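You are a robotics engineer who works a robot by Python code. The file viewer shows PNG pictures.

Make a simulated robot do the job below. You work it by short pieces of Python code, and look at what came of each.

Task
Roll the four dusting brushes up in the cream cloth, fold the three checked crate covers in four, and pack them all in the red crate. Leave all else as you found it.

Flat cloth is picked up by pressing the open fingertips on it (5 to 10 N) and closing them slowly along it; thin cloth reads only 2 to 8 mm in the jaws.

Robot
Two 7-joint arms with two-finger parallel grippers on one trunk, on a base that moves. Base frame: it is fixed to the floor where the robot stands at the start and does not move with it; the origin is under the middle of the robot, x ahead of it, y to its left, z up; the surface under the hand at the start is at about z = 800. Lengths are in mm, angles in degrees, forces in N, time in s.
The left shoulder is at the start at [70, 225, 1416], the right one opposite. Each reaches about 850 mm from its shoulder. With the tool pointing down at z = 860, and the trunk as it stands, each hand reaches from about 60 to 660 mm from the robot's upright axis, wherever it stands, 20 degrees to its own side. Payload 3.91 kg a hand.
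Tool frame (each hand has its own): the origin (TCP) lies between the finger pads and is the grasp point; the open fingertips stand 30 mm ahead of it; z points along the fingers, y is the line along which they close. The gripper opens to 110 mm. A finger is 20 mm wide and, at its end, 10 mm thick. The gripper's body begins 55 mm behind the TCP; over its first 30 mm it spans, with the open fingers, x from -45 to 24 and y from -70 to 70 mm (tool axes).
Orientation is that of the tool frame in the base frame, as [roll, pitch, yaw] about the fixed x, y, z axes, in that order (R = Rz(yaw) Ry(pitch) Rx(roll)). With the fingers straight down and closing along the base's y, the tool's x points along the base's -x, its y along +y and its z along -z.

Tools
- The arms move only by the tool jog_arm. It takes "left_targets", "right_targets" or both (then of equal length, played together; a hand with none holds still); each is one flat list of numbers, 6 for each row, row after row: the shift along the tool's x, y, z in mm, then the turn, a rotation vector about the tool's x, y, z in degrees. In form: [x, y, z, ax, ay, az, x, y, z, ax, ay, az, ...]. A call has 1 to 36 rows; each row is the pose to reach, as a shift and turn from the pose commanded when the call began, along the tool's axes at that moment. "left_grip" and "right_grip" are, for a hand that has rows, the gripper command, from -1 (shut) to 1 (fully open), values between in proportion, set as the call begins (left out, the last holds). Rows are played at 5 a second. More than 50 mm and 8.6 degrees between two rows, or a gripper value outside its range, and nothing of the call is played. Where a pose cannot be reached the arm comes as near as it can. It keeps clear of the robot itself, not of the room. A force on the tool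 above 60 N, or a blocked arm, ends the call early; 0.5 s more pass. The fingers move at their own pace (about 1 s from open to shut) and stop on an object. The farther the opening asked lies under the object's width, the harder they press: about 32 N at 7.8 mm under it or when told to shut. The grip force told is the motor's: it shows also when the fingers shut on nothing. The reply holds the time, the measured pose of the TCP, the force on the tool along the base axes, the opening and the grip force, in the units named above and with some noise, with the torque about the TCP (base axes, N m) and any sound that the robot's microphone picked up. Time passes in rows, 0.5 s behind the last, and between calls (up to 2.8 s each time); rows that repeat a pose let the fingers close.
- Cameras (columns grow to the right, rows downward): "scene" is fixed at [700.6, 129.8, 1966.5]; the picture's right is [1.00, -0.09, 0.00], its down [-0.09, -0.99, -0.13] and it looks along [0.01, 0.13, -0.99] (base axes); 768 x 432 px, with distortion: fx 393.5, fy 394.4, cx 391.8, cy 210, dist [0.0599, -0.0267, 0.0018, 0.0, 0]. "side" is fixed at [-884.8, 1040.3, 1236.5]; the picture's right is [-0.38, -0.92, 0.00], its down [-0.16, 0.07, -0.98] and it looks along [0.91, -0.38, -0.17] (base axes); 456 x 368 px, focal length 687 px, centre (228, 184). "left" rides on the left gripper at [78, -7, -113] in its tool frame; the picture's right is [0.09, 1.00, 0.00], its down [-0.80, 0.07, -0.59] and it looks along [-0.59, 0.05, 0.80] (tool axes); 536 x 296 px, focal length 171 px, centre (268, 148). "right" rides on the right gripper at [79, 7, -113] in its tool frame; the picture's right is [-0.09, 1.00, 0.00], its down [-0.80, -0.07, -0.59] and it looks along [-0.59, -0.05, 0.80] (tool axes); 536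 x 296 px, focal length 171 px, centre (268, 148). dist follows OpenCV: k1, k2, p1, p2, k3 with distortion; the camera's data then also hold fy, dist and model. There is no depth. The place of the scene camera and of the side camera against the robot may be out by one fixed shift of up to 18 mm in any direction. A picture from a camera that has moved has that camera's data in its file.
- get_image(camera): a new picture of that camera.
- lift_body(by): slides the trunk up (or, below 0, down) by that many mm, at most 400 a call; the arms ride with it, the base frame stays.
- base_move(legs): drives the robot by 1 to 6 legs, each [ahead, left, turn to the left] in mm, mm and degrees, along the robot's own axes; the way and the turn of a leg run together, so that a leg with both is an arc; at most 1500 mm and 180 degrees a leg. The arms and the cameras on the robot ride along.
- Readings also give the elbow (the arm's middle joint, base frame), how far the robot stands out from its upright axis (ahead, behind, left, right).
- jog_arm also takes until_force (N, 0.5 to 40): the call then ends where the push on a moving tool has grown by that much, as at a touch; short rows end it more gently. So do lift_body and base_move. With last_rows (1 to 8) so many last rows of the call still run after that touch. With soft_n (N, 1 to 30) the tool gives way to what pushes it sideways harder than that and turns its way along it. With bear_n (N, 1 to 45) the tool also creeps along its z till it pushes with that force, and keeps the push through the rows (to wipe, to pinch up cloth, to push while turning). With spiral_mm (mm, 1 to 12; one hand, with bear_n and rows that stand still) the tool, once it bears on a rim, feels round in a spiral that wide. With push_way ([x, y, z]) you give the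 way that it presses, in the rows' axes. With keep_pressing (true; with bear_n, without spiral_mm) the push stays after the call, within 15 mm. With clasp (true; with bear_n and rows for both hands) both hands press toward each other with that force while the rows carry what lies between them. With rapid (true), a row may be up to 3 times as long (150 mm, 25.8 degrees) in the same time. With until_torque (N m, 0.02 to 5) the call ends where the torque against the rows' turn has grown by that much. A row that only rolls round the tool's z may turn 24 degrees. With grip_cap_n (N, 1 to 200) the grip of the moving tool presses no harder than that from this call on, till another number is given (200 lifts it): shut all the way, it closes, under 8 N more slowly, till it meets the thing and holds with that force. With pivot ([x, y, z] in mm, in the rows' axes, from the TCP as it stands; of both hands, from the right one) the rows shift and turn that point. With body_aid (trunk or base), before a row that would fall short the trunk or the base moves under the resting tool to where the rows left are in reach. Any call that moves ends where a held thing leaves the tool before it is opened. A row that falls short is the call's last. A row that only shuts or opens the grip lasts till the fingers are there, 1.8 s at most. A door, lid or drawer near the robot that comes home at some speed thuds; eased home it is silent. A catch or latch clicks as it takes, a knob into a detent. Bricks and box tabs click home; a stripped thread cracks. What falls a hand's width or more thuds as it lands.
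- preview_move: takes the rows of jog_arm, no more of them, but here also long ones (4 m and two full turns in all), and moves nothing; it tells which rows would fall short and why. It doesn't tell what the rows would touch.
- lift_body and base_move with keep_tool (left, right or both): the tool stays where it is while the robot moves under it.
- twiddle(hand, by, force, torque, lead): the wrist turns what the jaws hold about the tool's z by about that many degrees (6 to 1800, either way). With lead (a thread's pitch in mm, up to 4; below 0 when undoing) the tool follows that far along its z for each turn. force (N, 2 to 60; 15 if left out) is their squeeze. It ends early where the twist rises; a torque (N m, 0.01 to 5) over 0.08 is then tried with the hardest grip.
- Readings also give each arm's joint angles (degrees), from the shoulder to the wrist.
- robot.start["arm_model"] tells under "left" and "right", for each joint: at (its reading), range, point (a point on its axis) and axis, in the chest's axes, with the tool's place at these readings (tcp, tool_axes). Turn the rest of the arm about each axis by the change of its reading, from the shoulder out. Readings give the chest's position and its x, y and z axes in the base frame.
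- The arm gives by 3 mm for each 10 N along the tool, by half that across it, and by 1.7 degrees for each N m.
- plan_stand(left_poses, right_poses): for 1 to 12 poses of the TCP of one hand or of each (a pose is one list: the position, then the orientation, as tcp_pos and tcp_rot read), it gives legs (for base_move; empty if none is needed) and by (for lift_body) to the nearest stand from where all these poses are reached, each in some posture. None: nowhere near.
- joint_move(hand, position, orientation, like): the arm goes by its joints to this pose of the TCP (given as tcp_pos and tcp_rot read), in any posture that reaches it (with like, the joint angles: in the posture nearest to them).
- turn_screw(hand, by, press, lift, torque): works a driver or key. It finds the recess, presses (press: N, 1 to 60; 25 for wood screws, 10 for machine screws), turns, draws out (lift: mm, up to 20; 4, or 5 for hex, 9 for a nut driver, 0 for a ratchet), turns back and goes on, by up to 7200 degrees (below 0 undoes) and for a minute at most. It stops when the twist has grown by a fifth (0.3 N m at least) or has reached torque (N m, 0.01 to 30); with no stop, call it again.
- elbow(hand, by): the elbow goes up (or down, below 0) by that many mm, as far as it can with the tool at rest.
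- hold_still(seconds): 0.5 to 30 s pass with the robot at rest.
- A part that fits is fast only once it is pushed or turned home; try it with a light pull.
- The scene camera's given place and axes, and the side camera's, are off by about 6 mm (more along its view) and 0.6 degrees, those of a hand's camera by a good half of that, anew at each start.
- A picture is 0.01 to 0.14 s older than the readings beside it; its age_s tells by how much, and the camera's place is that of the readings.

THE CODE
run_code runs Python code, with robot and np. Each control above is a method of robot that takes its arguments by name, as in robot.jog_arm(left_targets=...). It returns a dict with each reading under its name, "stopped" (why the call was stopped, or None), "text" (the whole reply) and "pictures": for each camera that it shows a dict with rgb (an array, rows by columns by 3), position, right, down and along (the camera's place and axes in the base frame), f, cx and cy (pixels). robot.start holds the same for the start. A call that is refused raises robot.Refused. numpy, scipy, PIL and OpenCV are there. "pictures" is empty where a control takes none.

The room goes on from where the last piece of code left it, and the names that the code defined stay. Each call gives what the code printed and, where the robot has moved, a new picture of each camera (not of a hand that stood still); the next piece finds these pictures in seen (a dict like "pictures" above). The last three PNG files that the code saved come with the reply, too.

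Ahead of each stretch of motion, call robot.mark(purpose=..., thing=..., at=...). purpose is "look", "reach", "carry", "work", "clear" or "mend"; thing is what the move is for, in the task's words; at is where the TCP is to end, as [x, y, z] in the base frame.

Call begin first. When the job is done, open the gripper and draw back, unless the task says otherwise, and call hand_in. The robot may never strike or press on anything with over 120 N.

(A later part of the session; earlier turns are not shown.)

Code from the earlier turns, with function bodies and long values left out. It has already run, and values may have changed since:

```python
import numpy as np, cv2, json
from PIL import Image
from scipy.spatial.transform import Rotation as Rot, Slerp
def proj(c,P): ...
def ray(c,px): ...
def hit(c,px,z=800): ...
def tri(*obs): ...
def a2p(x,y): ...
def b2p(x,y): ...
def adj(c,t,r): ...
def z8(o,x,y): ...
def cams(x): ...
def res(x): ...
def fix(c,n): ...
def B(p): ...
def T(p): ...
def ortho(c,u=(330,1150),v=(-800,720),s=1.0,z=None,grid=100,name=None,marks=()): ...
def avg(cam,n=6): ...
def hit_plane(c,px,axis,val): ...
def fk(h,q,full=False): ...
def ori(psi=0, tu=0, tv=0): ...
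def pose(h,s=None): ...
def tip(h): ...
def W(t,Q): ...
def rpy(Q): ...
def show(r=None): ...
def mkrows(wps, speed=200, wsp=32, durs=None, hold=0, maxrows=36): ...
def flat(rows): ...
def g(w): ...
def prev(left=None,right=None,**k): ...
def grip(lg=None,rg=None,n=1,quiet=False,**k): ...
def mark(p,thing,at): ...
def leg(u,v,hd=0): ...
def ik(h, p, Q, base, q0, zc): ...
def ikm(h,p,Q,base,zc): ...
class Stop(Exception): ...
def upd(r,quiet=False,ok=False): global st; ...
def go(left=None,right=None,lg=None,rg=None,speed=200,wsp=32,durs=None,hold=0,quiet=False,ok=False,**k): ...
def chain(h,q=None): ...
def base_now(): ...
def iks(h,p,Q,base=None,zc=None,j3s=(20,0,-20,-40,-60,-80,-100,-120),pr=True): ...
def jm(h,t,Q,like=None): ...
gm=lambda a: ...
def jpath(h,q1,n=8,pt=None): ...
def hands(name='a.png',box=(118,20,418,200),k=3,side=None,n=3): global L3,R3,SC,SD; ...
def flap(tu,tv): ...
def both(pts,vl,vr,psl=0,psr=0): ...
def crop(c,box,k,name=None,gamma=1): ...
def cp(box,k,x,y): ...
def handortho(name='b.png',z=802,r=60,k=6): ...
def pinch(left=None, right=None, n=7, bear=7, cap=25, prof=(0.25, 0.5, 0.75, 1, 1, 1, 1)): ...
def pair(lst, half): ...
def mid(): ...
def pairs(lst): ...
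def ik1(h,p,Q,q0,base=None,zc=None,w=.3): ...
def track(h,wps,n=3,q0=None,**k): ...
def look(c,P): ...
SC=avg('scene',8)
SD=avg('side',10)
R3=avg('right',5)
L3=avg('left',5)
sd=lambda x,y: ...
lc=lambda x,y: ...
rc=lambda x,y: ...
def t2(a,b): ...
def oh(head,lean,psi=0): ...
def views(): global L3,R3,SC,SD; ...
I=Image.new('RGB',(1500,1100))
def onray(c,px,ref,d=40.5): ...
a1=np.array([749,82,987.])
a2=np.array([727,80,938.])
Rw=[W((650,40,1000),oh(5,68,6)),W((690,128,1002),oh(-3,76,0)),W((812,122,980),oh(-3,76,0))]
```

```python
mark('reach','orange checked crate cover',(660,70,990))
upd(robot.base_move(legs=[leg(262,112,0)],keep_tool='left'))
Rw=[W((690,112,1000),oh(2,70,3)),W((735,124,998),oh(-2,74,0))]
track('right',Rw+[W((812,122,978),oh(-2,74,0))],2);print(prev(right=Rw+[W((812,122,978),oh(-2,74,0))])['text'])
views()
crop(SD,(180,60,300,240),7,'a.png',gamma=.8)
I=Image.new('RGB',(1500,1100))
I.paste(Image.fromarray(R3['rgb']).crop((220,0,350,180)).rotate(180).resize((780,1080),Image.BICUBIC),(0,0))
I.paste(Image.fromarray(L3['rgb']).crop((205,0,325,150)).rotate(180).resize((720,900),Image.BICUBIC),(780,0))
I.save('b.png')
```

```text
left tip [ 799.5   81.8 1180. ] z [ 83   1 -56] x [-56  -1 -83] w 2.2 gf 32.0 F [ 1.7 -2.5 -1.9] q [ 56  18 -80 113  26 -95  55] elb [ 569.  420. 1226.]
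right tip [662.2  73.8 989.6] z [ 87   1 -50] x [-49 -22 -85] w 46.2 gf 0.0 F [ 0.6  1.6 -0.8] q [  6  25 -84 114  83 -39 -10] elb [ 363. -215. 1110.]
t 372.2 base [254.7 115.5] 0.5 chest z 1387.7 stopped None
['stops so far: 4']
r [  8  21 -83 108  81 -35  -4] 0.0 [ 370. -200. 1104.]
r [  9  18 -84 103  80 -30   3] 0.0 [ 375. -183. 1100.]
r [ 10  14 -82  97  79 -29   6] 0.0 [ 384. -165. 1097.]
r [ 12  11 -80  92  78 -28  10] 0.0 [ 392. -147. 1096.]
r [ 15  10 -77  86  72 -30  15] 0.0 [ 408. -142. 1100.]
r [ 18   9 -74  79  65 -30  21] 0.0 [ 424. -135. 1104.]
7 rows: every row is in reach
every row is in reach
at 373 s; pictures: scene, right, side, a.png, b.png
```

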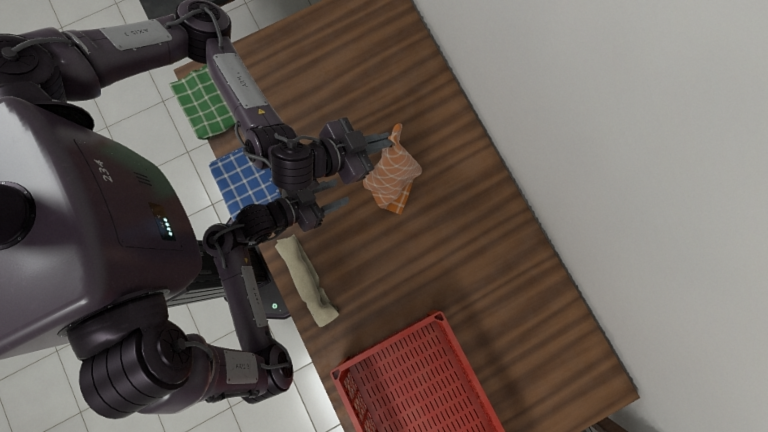

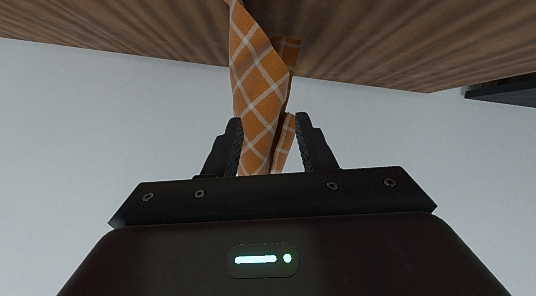

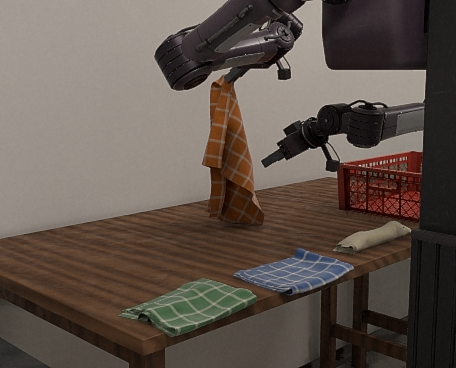

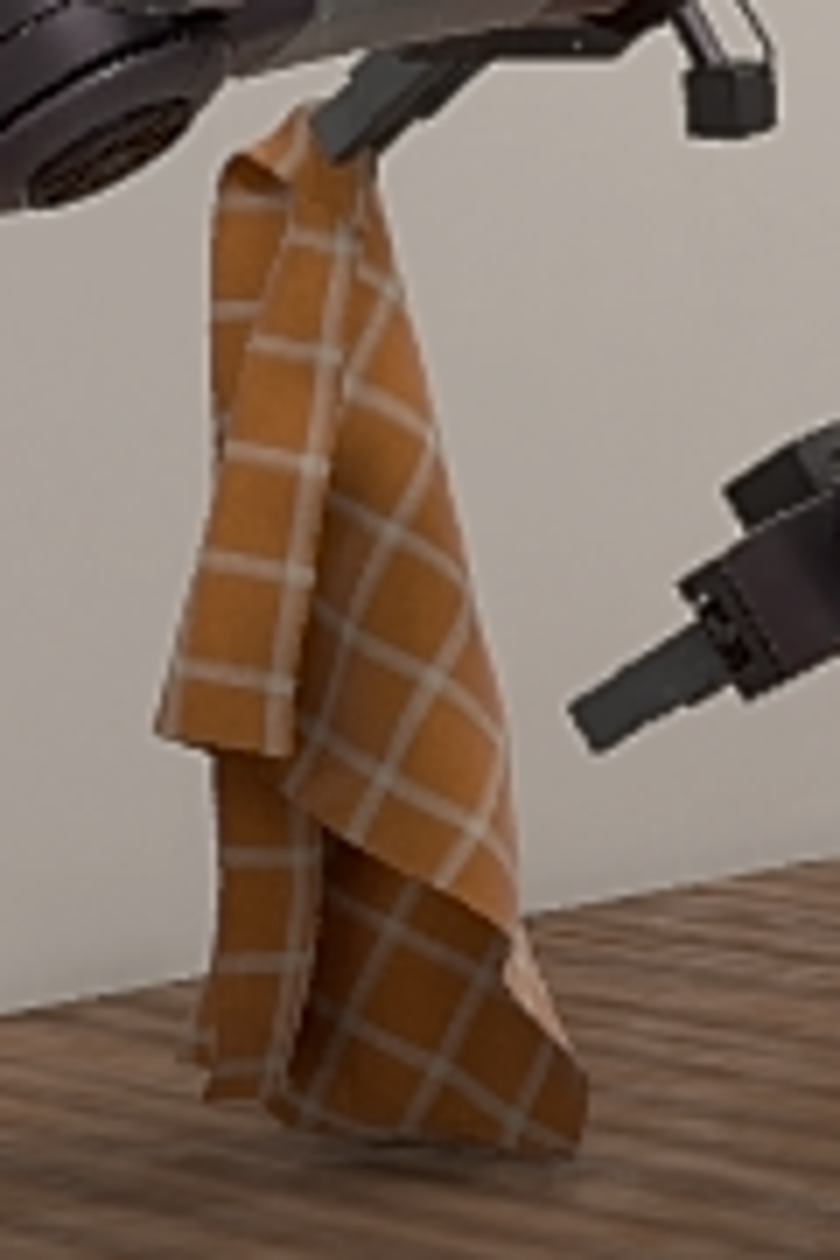

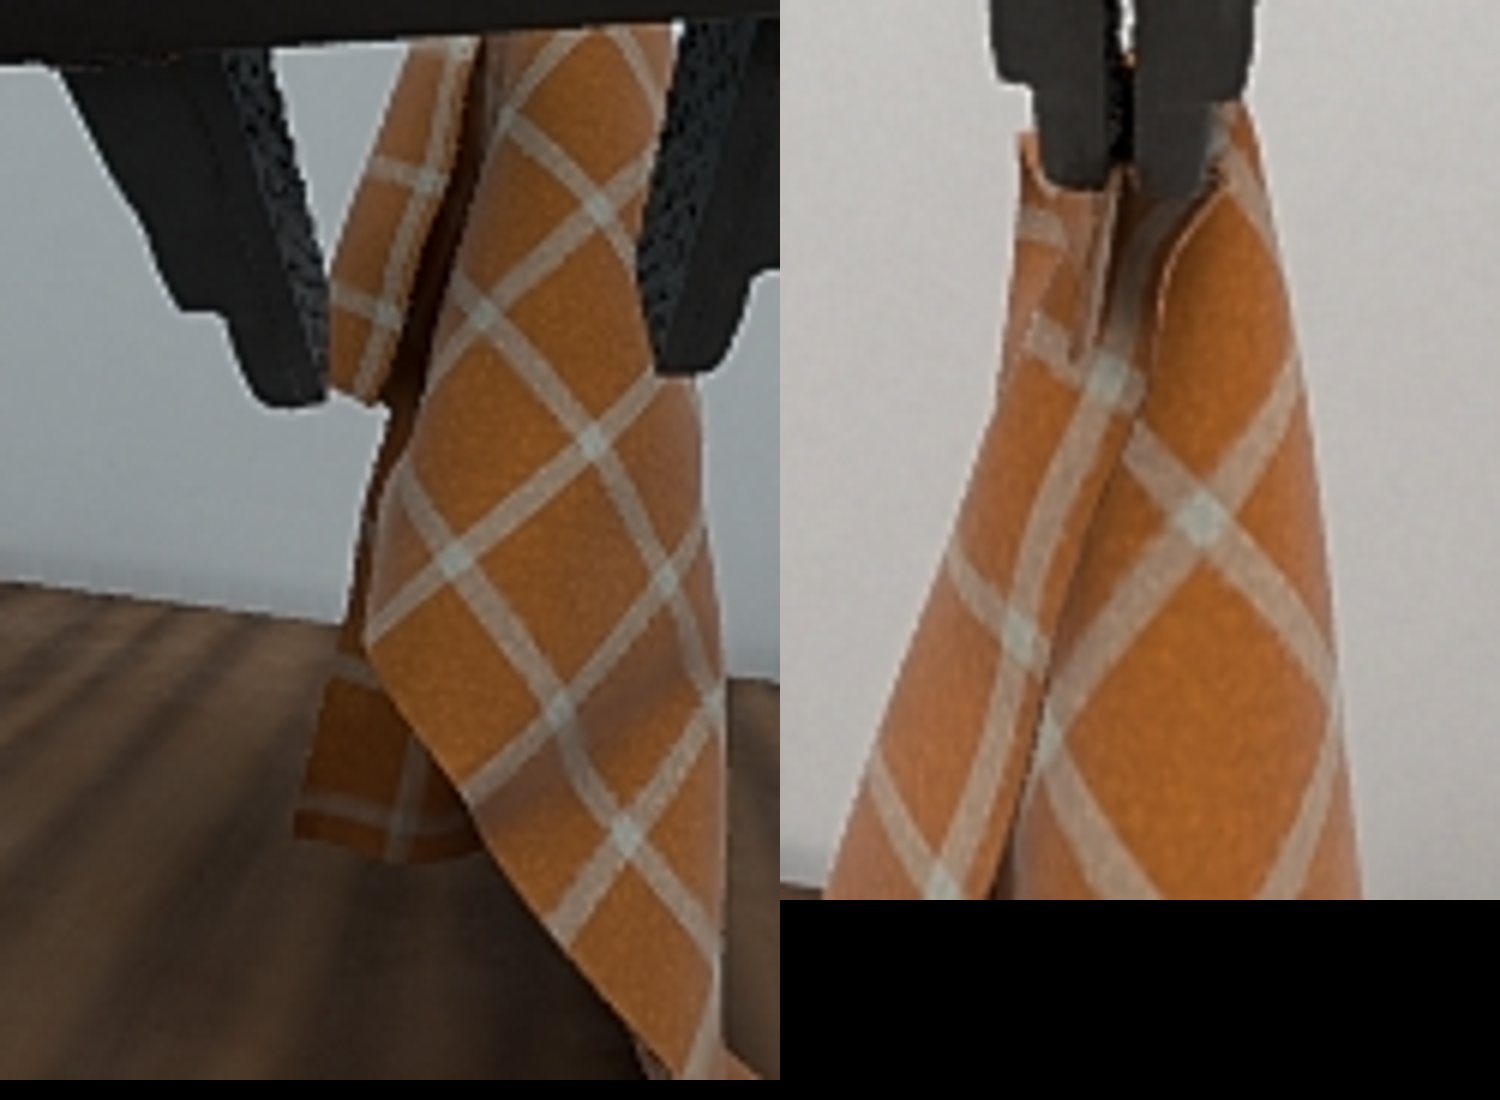

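```python
rc=lambda x,y:(350-x/6,180-y/6)
print('C',t2((R3,rc(386,405)),(SD,sd(290,755))),t2((R3,rc(385,315)),(SD,sd(283,682))),t2((R3,rc(428,180)),(SD,sd(300,570))))
print('fold',t2((R3,rc(328,385)),(SD,sd(155,735))))
print('cone',t2((R3,rc(483,318)),(SD,sd(430,683))),t2((R3,rc(455,560)),(SD,sd(478,828))),t2((R3,rc(370,640)),(SD,sd(432,885))),t2((R3,rc(400,465)),(SD,sd(382,778))))
mark('reach','orange checked crate cover',(765,124,988))
go(right=[W((695,116,1002),oh(2,70,3)),W((765,126,990),oh(-2,74,0))],speed=130,rg=44)
def rv2():
    views()
    I=Image.new('RGB',(1620,1100))
    I.paste(Image.fromarray(R3['rgb']).crop((205,0,335,180)).rotate(180).resize((780,1080),Image.BICUBIC),(0,0))
    I.paste(Image.fromarray(SD['rgb']).crop((180,70,300,227)).resize((840,1099),Image.BICUBIC),(780,0))
    I.save('b.png')
rv2()
```

```text
C (array([792., 109., 962.]), array([0.6, 0.6])) (array([792., 112., 987.]), array([0.2, 0.2])) (array([ 792.,  104., 1027.]), array([0.1, 0.1]))
fold (array([835., 136., 964.]), array([2.3, 2.3]))
cone (array([749.,  81., 989.]), array([0.8, 0.8])) (array([727.,  80., 939.]), array([0.2, 0.2])) (array([733.,  97., 919.]), array([0.9, 0.9])) (array([757.,  98., 954.]), array([1.7, 1.7]))
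left tip [ 799.4   80.9 1180.1] z [ 83   1 -56] x [-56  -1 -83] w 2.2 gf 31.8 F [ 1.5 -2.2 -2.4] q [ 56  18 -80 113  26 -95  55] elb [ 569.  420. 1226.]
right tip [764.7 126.  990.2] z [ 96  -3 -28] x [-28   1 -96] w 43.1 gf 0.1 F [-0.3  1.4 -1.1] q [  3   6 -65  90  66 -19   6] elb [ 355. -123. 1089.]
t 375.7 base [254.7 115.2] 0.5 chest z 1387.8 stopped None
["right joints allow a turn about the tool's z of: [120.0, -190.0]", 'stops so far: 4']
at 376 s; pictures: scene, right, side, b.png
```

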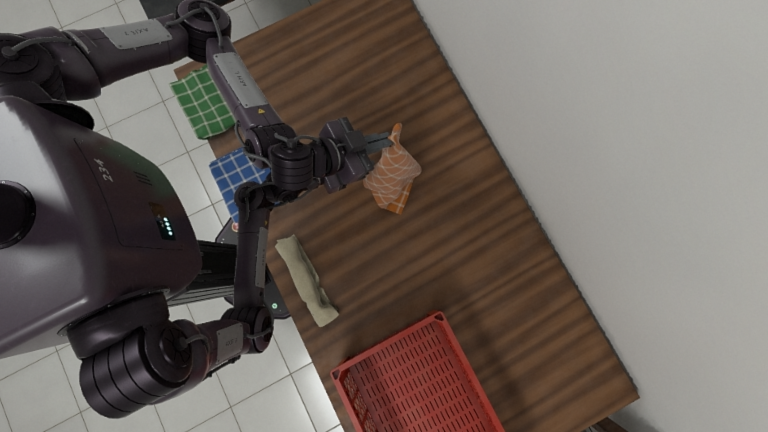

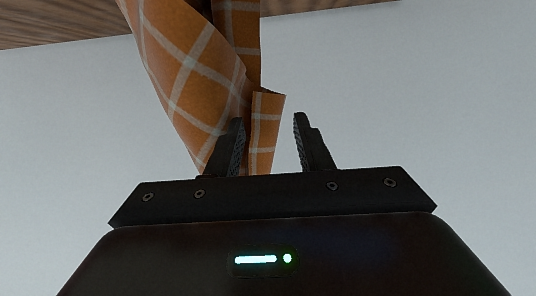

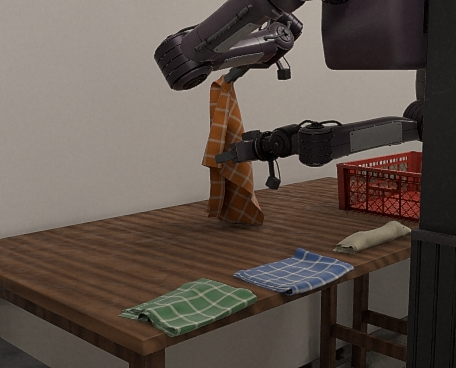

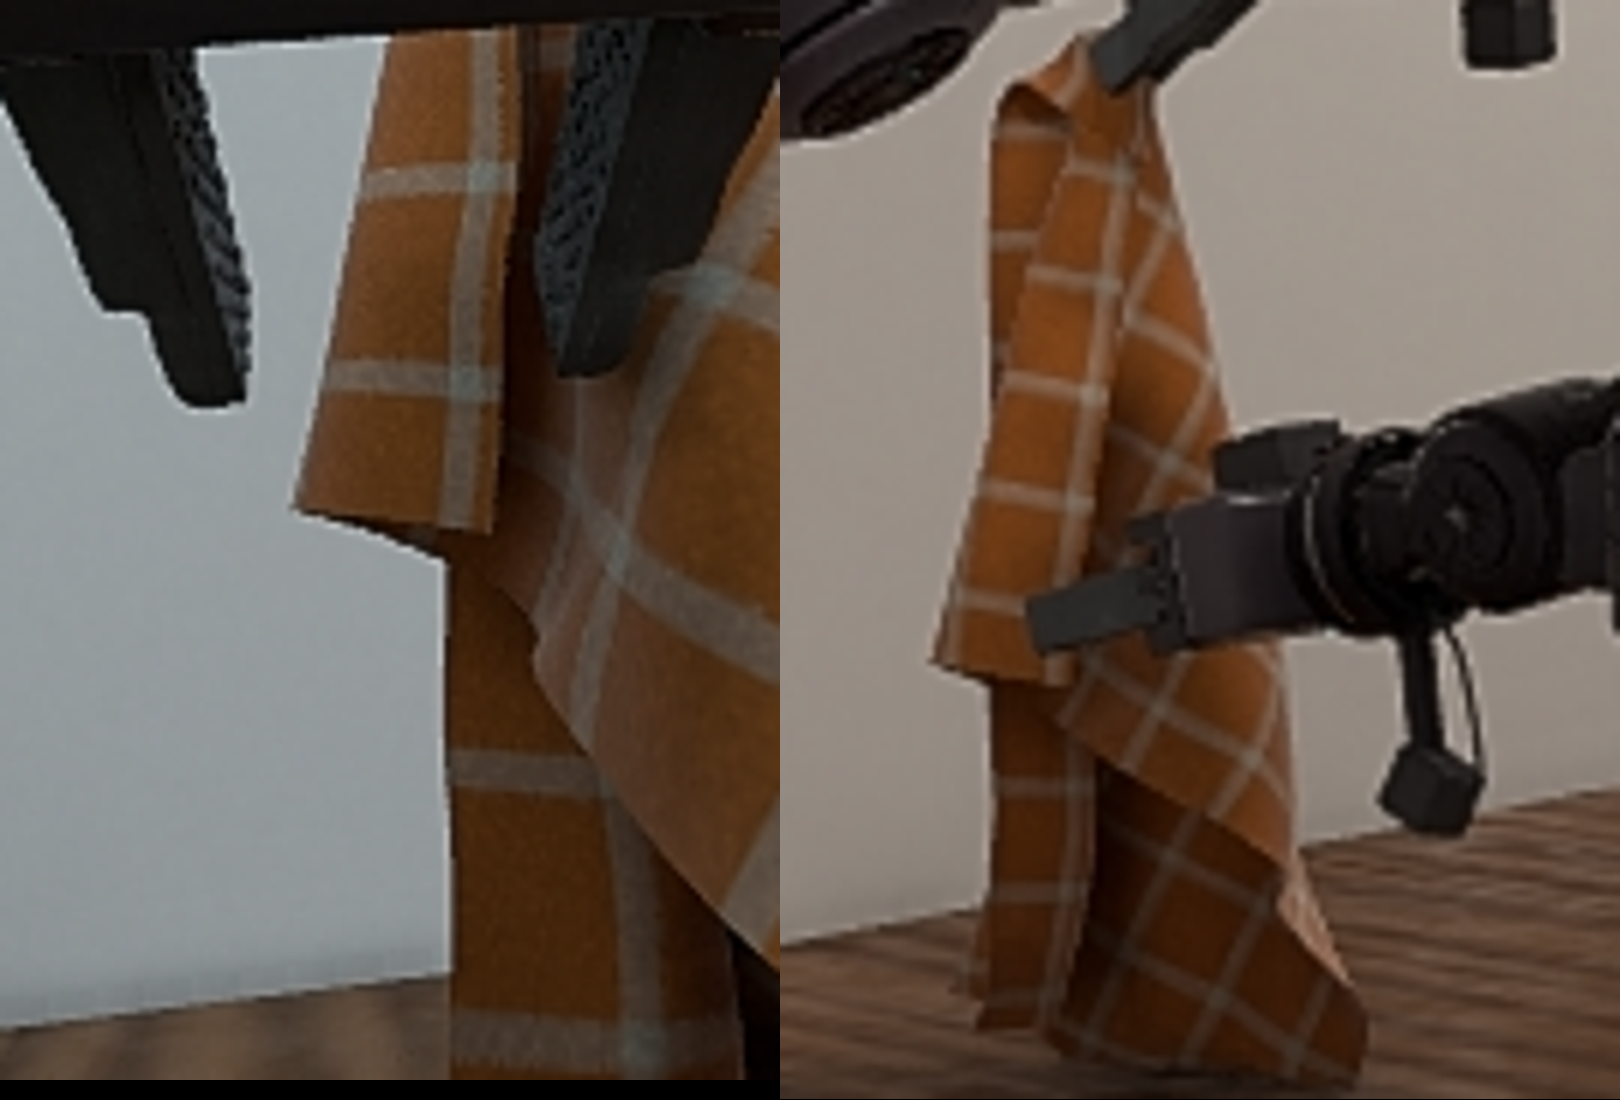

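```python
rc=lambda x,y:(335-x/6,180-y/6)
print(hit_plane(R3,rc(492,533),0,792).round(1),hit_plane(R3,rc(503,380),0,787).round(1),hit_plane(R3,rc(296,510),0,835).round(1))
mark('reach','orange checked crate cover',(815,120,978))
go(right=[W((815,120,978),oh(-2,74,0))],speed=80)
rv2()
```

```text
[792.  111.2 959.3] [787.  107.1 984.5] [835.  146.  968.5]
left tip [ 799.6   80.9 1180. ] z [ 83   1 -56] x [-56  -1 -83] w 2.2 gf 32.2 F [ 1.7 -2.3 -2.3] q [ 56  18 -80 113  26 -95  55] elb [ 569.  420. 1227.]
right tip [815.2 120.  978.1] z [ 96  -3 -27] x [-27   1 -96] w 43.1 gf 0.0 F [-0.2  2.1 -0.4] q [  8   5 -61  83  58 -20  12] elb [ 380. -115. 1092.]
t 377.3 base [254.7 115.2] 0.5 chest z 1387.8 stopped None
["right joints allow a turn about the tool's z of: [90.0, -310.0]", 'stops so far: 4']
at 378 s; pictures: scene, right, side, b.png
```

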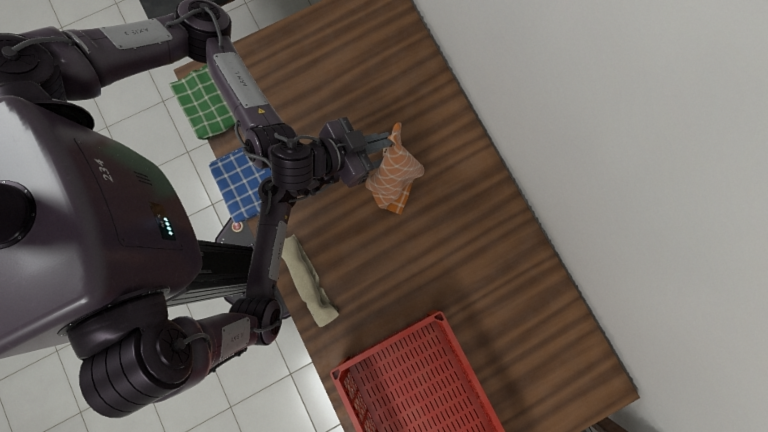

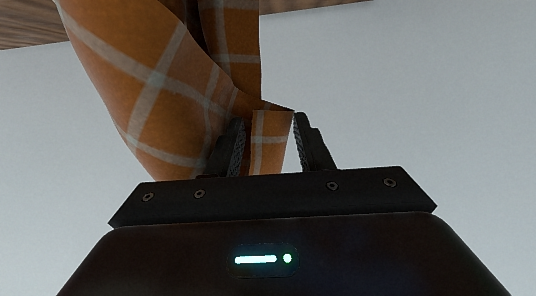

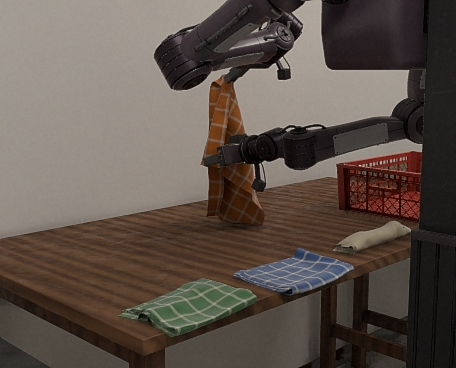

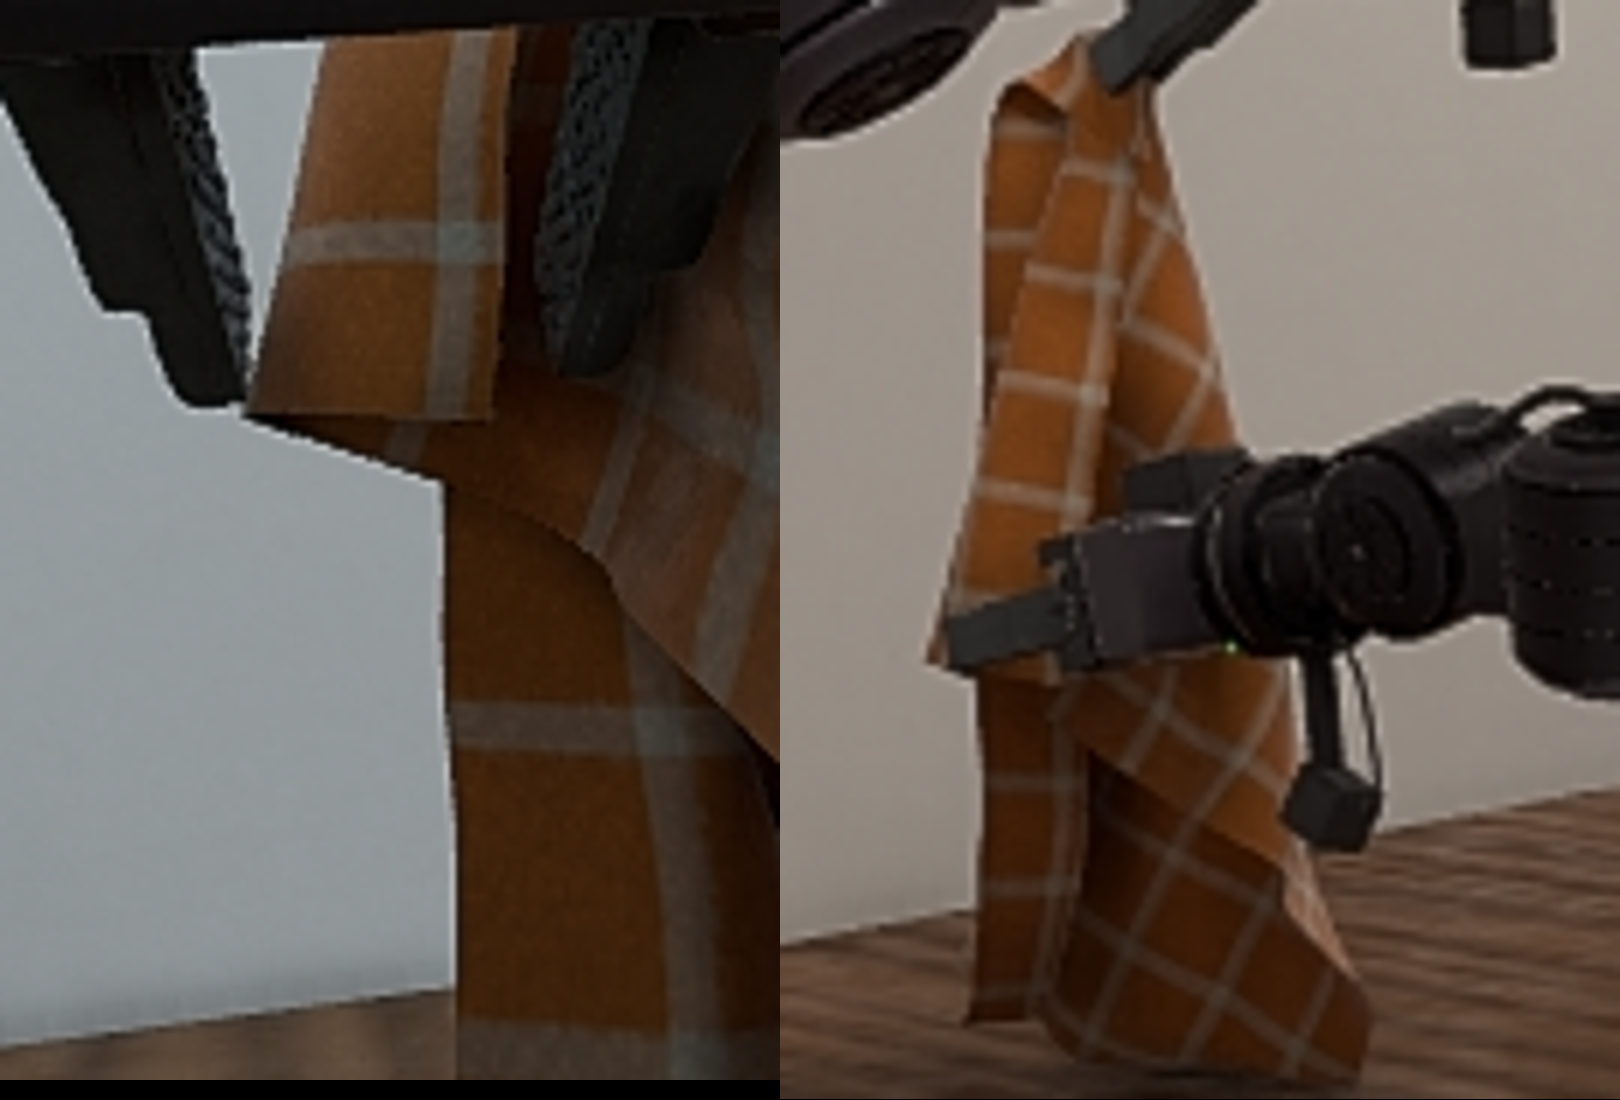

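```python
mark('work','orange checked crate cover',(815,120,978))
grip(rg=0,grip_cap_n=32)
rv2()
```

```text
left tip [ 799.5   80.8 1180. ] z [ 83   1 -56] x [-56  -1 -83] w 2.2 gf 32.0 F [ 1.6 -2.2 -2.5] q [ 56  18 -80 113  26 -95  55] elb [ 569.  420. 1227.]
right tip [815.  119.8 977.6] z [ 96  -3 -28] x [-28   1 -96] w 2.2 gf 32.0 F [ 0.7  2.  -0.4] q [  8   5 -62  82  59 -21  13] elb [ 383. -116. 1092.]
t 379.4 base [254.7 115.2] 0.5 chest z 1387.9 stopped None
["right joints allow a turn about the tool's z of: [90.0, -310.0]", 'stops so far: 4']
at 381 s; pictures: scene, right, side, b.png
```

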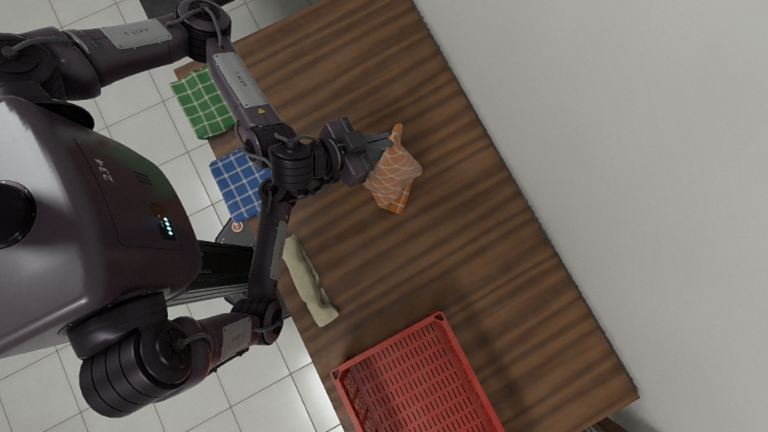

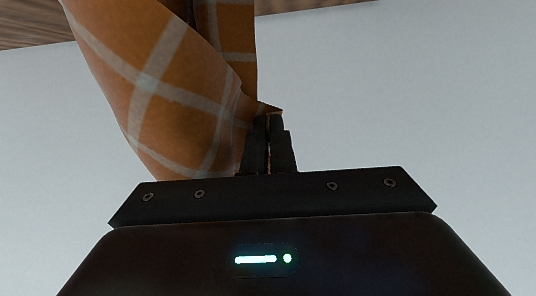

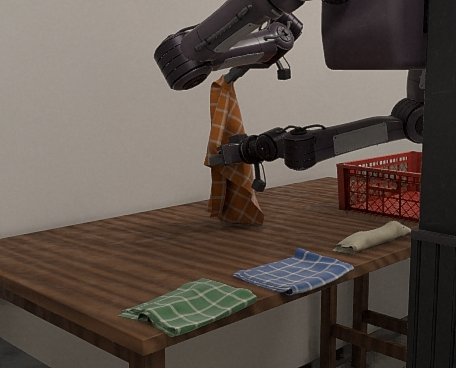

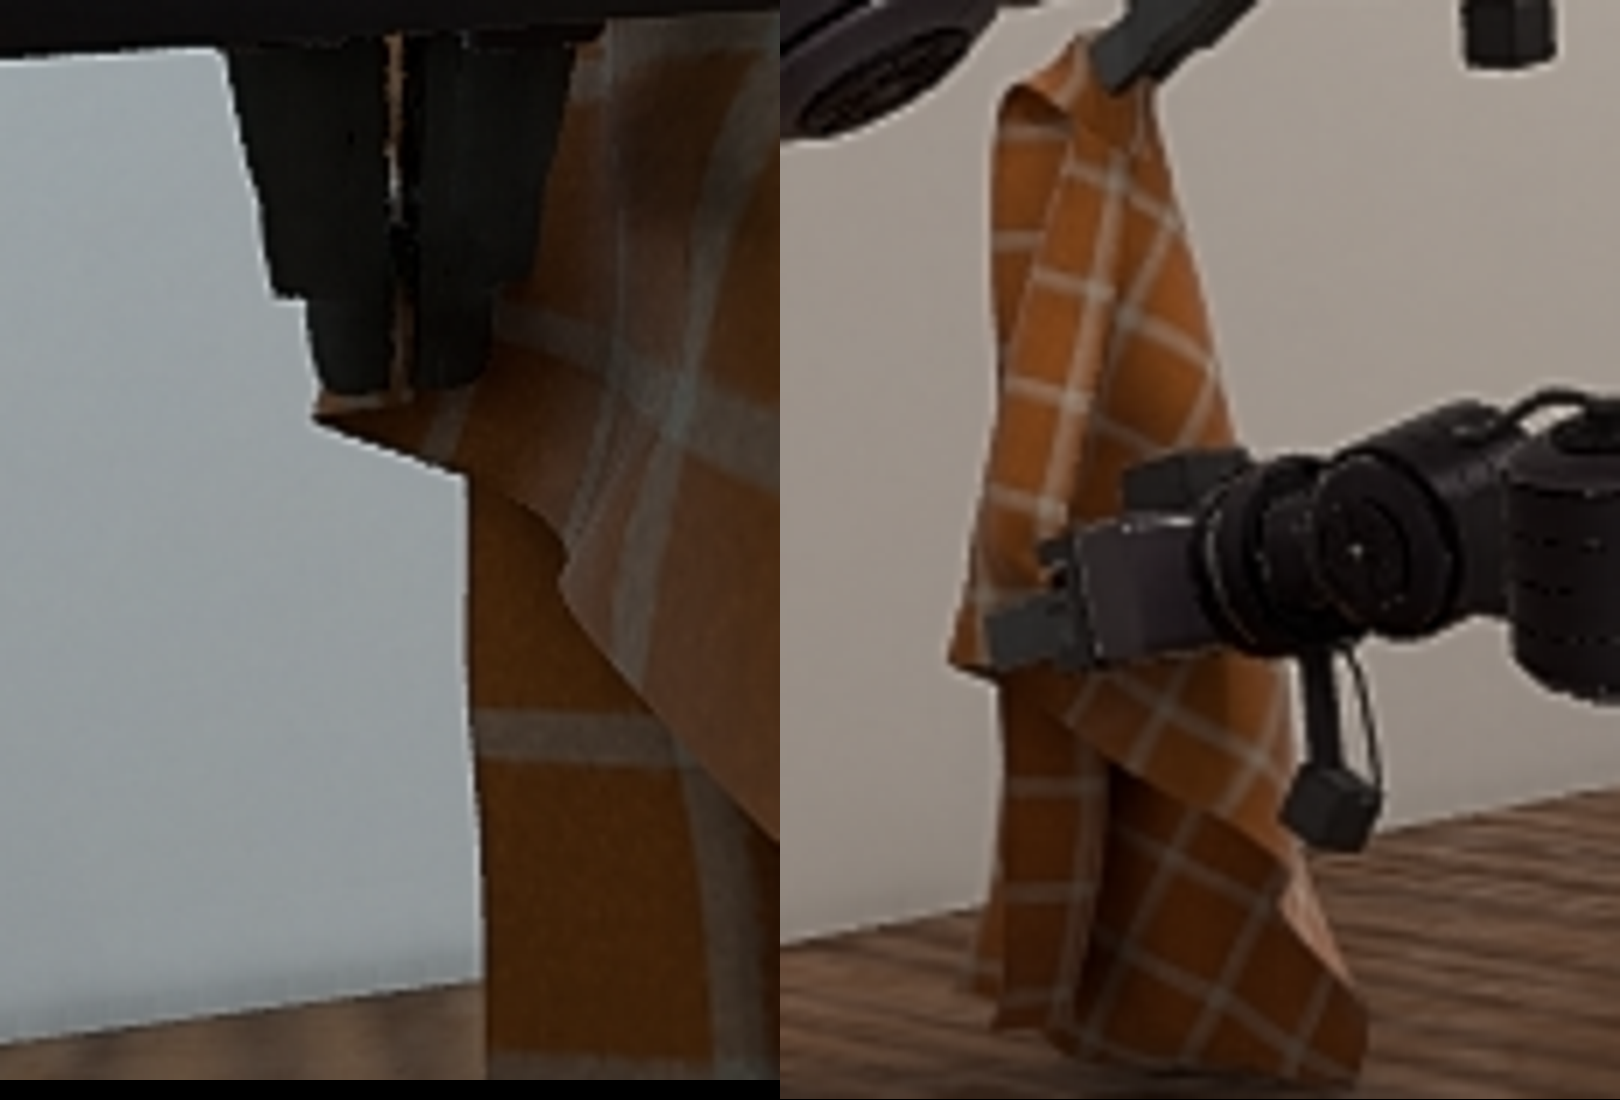

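```python
Lw=[W((828,128,1184),ori(0,55)),W((880,200,1192),ori(0,53)),W((997,220,1226),ori(0,50))]
Rw=[W((772,92,1012),oh(-2,70,18)),W((812,50,1080),oh(-2,62,52)),W((994,8,1220),ori(90,50,-5))]
rows=mkrows({'left':Lw,'right':Rw},170,32)
d=[np.linalg.norm((tip('left')+0*l[:3]+pose('left')[1]@l[:3]+0)-(tip('right')+pose('right')[1]@r[:3])) for l,r in zip(rows['left'],rows['right'])]
def tips(h,rows):
    p,Q=pose(h);return np.array([p+Q@r[:3]+30*(Q@Rot.from_rotvec(r[3:],degrees=True).as_matrix())[:,2] for r in rows[h]])
print(np.linalg.norm(tips('left',rows)-tips('right',rows),axis=1).round())
track('left',Lw,2);track('right',Rw,2);print(prev(left=Lw,right=Rw)['text'])
```

```text
[198. 189. 185. 184. 184. 187. 191. 196. 199. 200. 199. 199. 199. 202. 205. 209. 212.]
l [ 49  21 -72 113  25 -91  48] 0.0 [ 543.  431. 1207.]
l [ 43  22 -64 113  24 -88  42] 0.0 [ 524.  438. 1189.]
l [ 35  20 -50 113  20 -84  33] 0.0 [ 497.  431. 1162.]
l [ 29  16 -37 110  14 -82  25] 0.0 [ 479.  411. 1142.]
l [ 34   7 -28  98   9 -80  20] 0.0 [ 507.  368. 1153.]
l [ 43   1 -21  84   4 -77  17] 0.0 [ 542.  339. 1184.]
r [  8   9 -63  90  62 -26   1] 0.0 [ 378. -141. 1093.]
r [  7  13 -65  99  66 -31 -12] 0.0 [ 372. -160. 1095.]
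r [ 12  18 -64 106  64 -43 -31] 0.0 [ 399. -184. 1105.]
r [ 20  22 -63 110  64 -57 -48] 0.0 [ 432. -204. 1122.]
r [ 28  14 -43 103  38 -72 -63] 0.0 [ 479. -168. 1135.]
r [ 45   4 -29  83  19 -79 -79] 0.0 [ 551. -121. 1188.]
17 rows: every row is in reach
every row is in reach
at 381 s; pictures: scene, side
```

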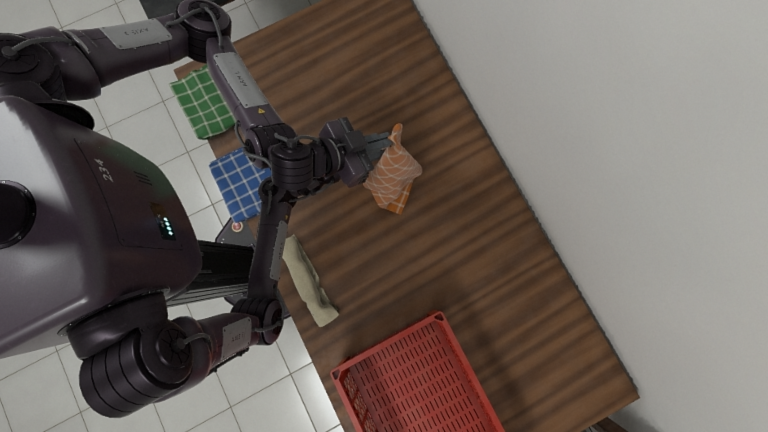

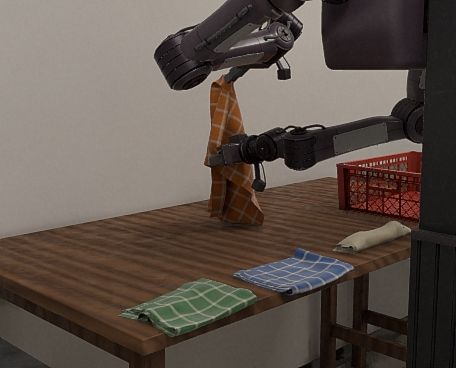

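```python
mark('work','orange checked crate cover',(997,115,1225))
go(left=Lw,right=Rw,speed=170)
hands('h.png',box=(68,0,468,220),k=2,side=(130,40,330,260))
```

```text
left tip [ 996.9  221.4 1225.6] z [ 77   0 -64] x [-64   1 -77] w 2.2 gf 31.8 F [ 3.7 -4.2 -2.8] q [ 42   2 -22  87   8 -78  14] elb [ 541.  344. 1178.]
right tip [ 994.     7.9 1220.5] z [ 76  -9 -64] x [  -7 -100    6] w 2.2 gf 31.8 F [ 0.   1.6 -1.6] q [ 44   6 -30  86  16 -80 -76] elb [ 550. -126. 1185.]
t 385.5 base [254.7 115.2] 0.5 chest z 1388.2 stopped None
["left joints allow a turn about the tool's z of: [340.0, -100.0]", "right joints allow a turn about the tool's z of: [110.0, -250.0]", 'stops so far: 4']
at 387 s; pictures: scene, right, left, side, h.png
```

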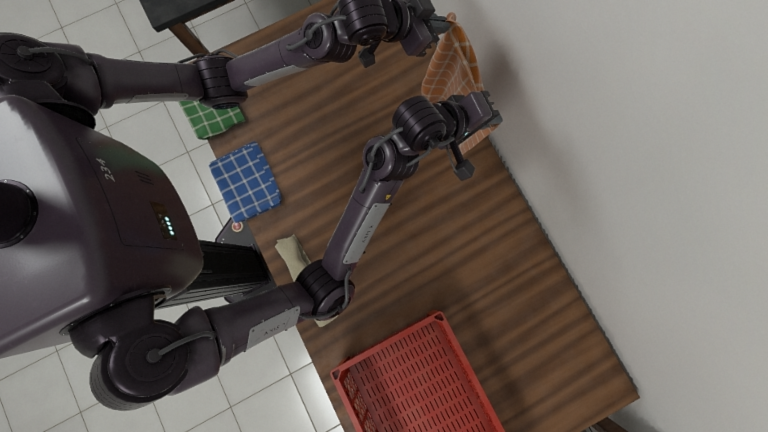

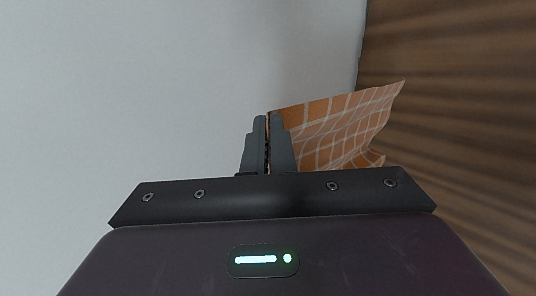

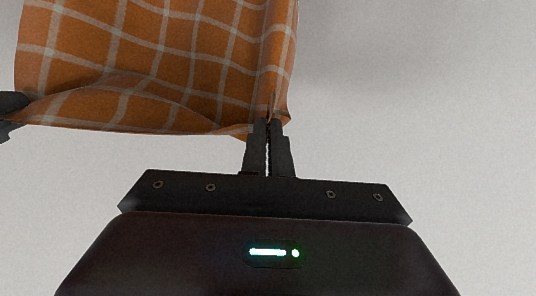

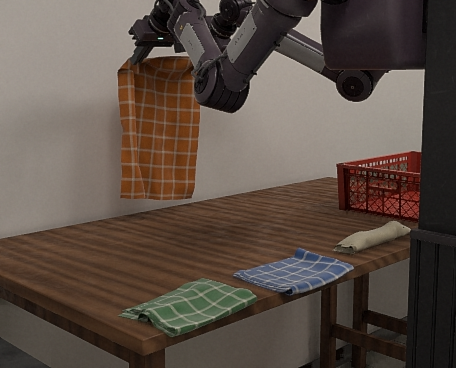

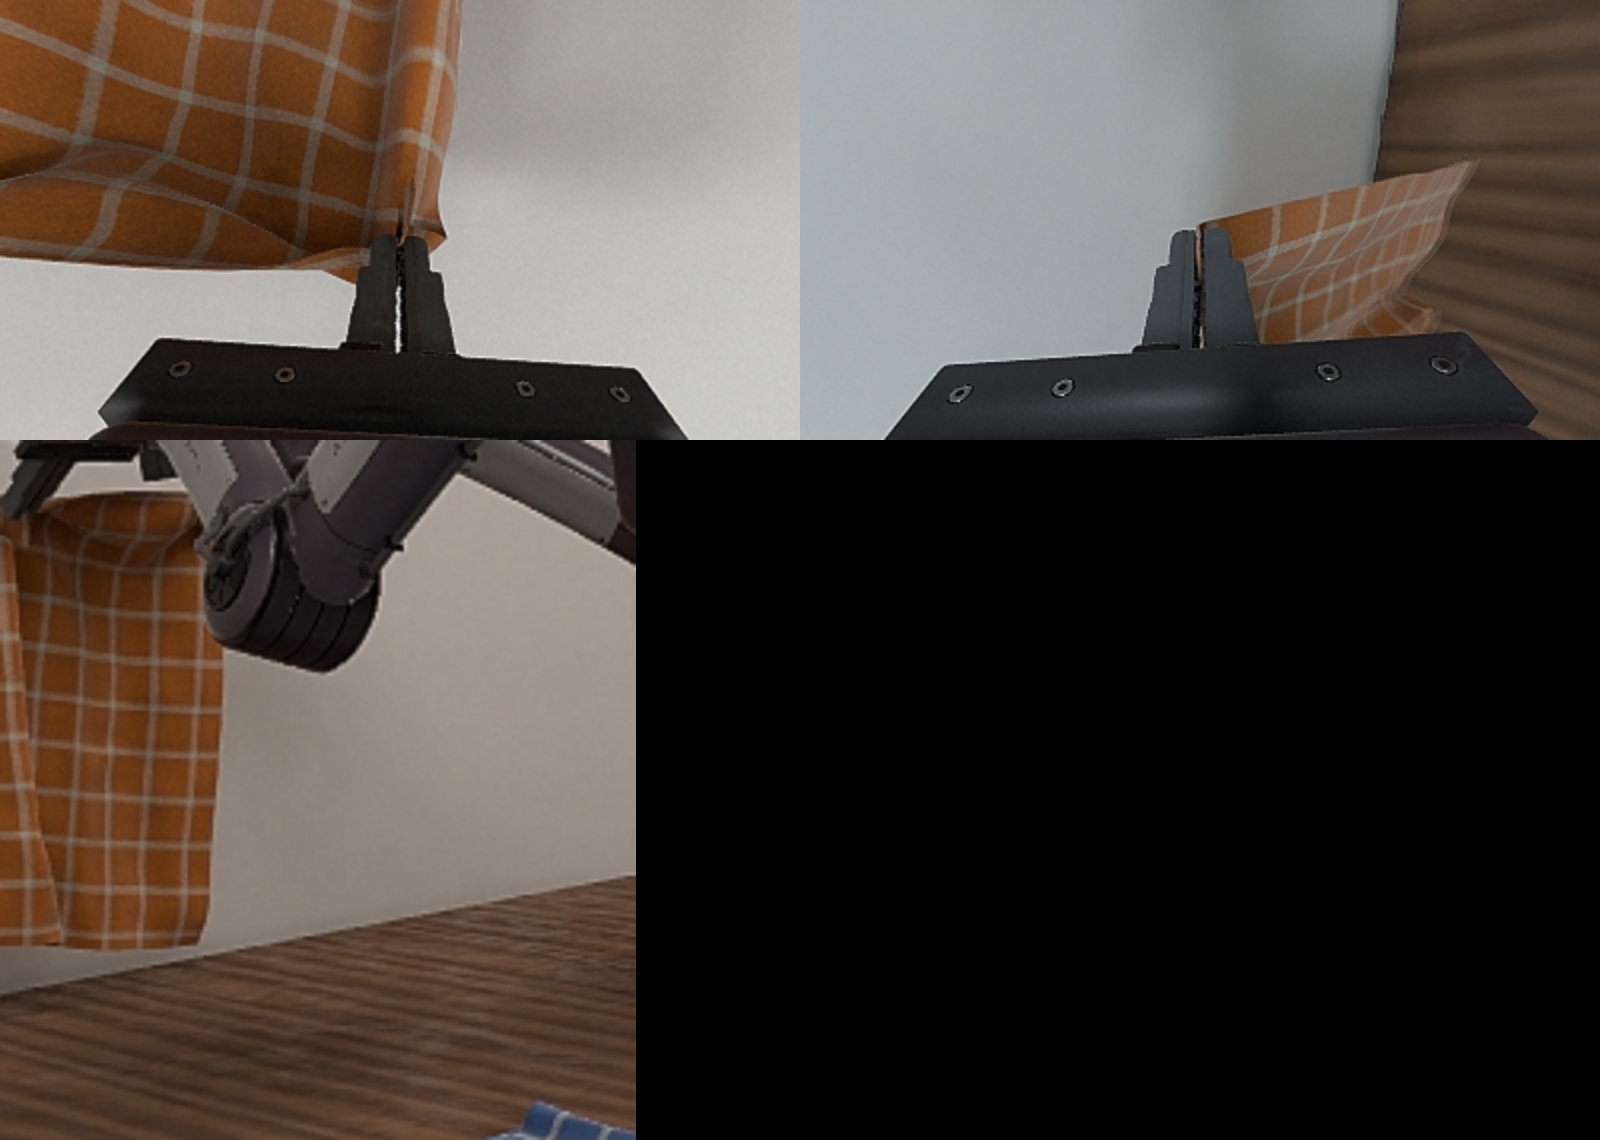

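```python
views()
crop(SD,(105,40,225,215),7,'a.png',gamma=.8)
Image.fromarray(L3['rgb']).crop((0,0,330,170)).rotate(180).resize((1650,850),Image.BICUBIC).save('b.png')
crop(SC,(400,0,530,170),7,'c.png',gamma=.8)
```

```text
at 388 s; pictures: a.png, b.png, c.png
```

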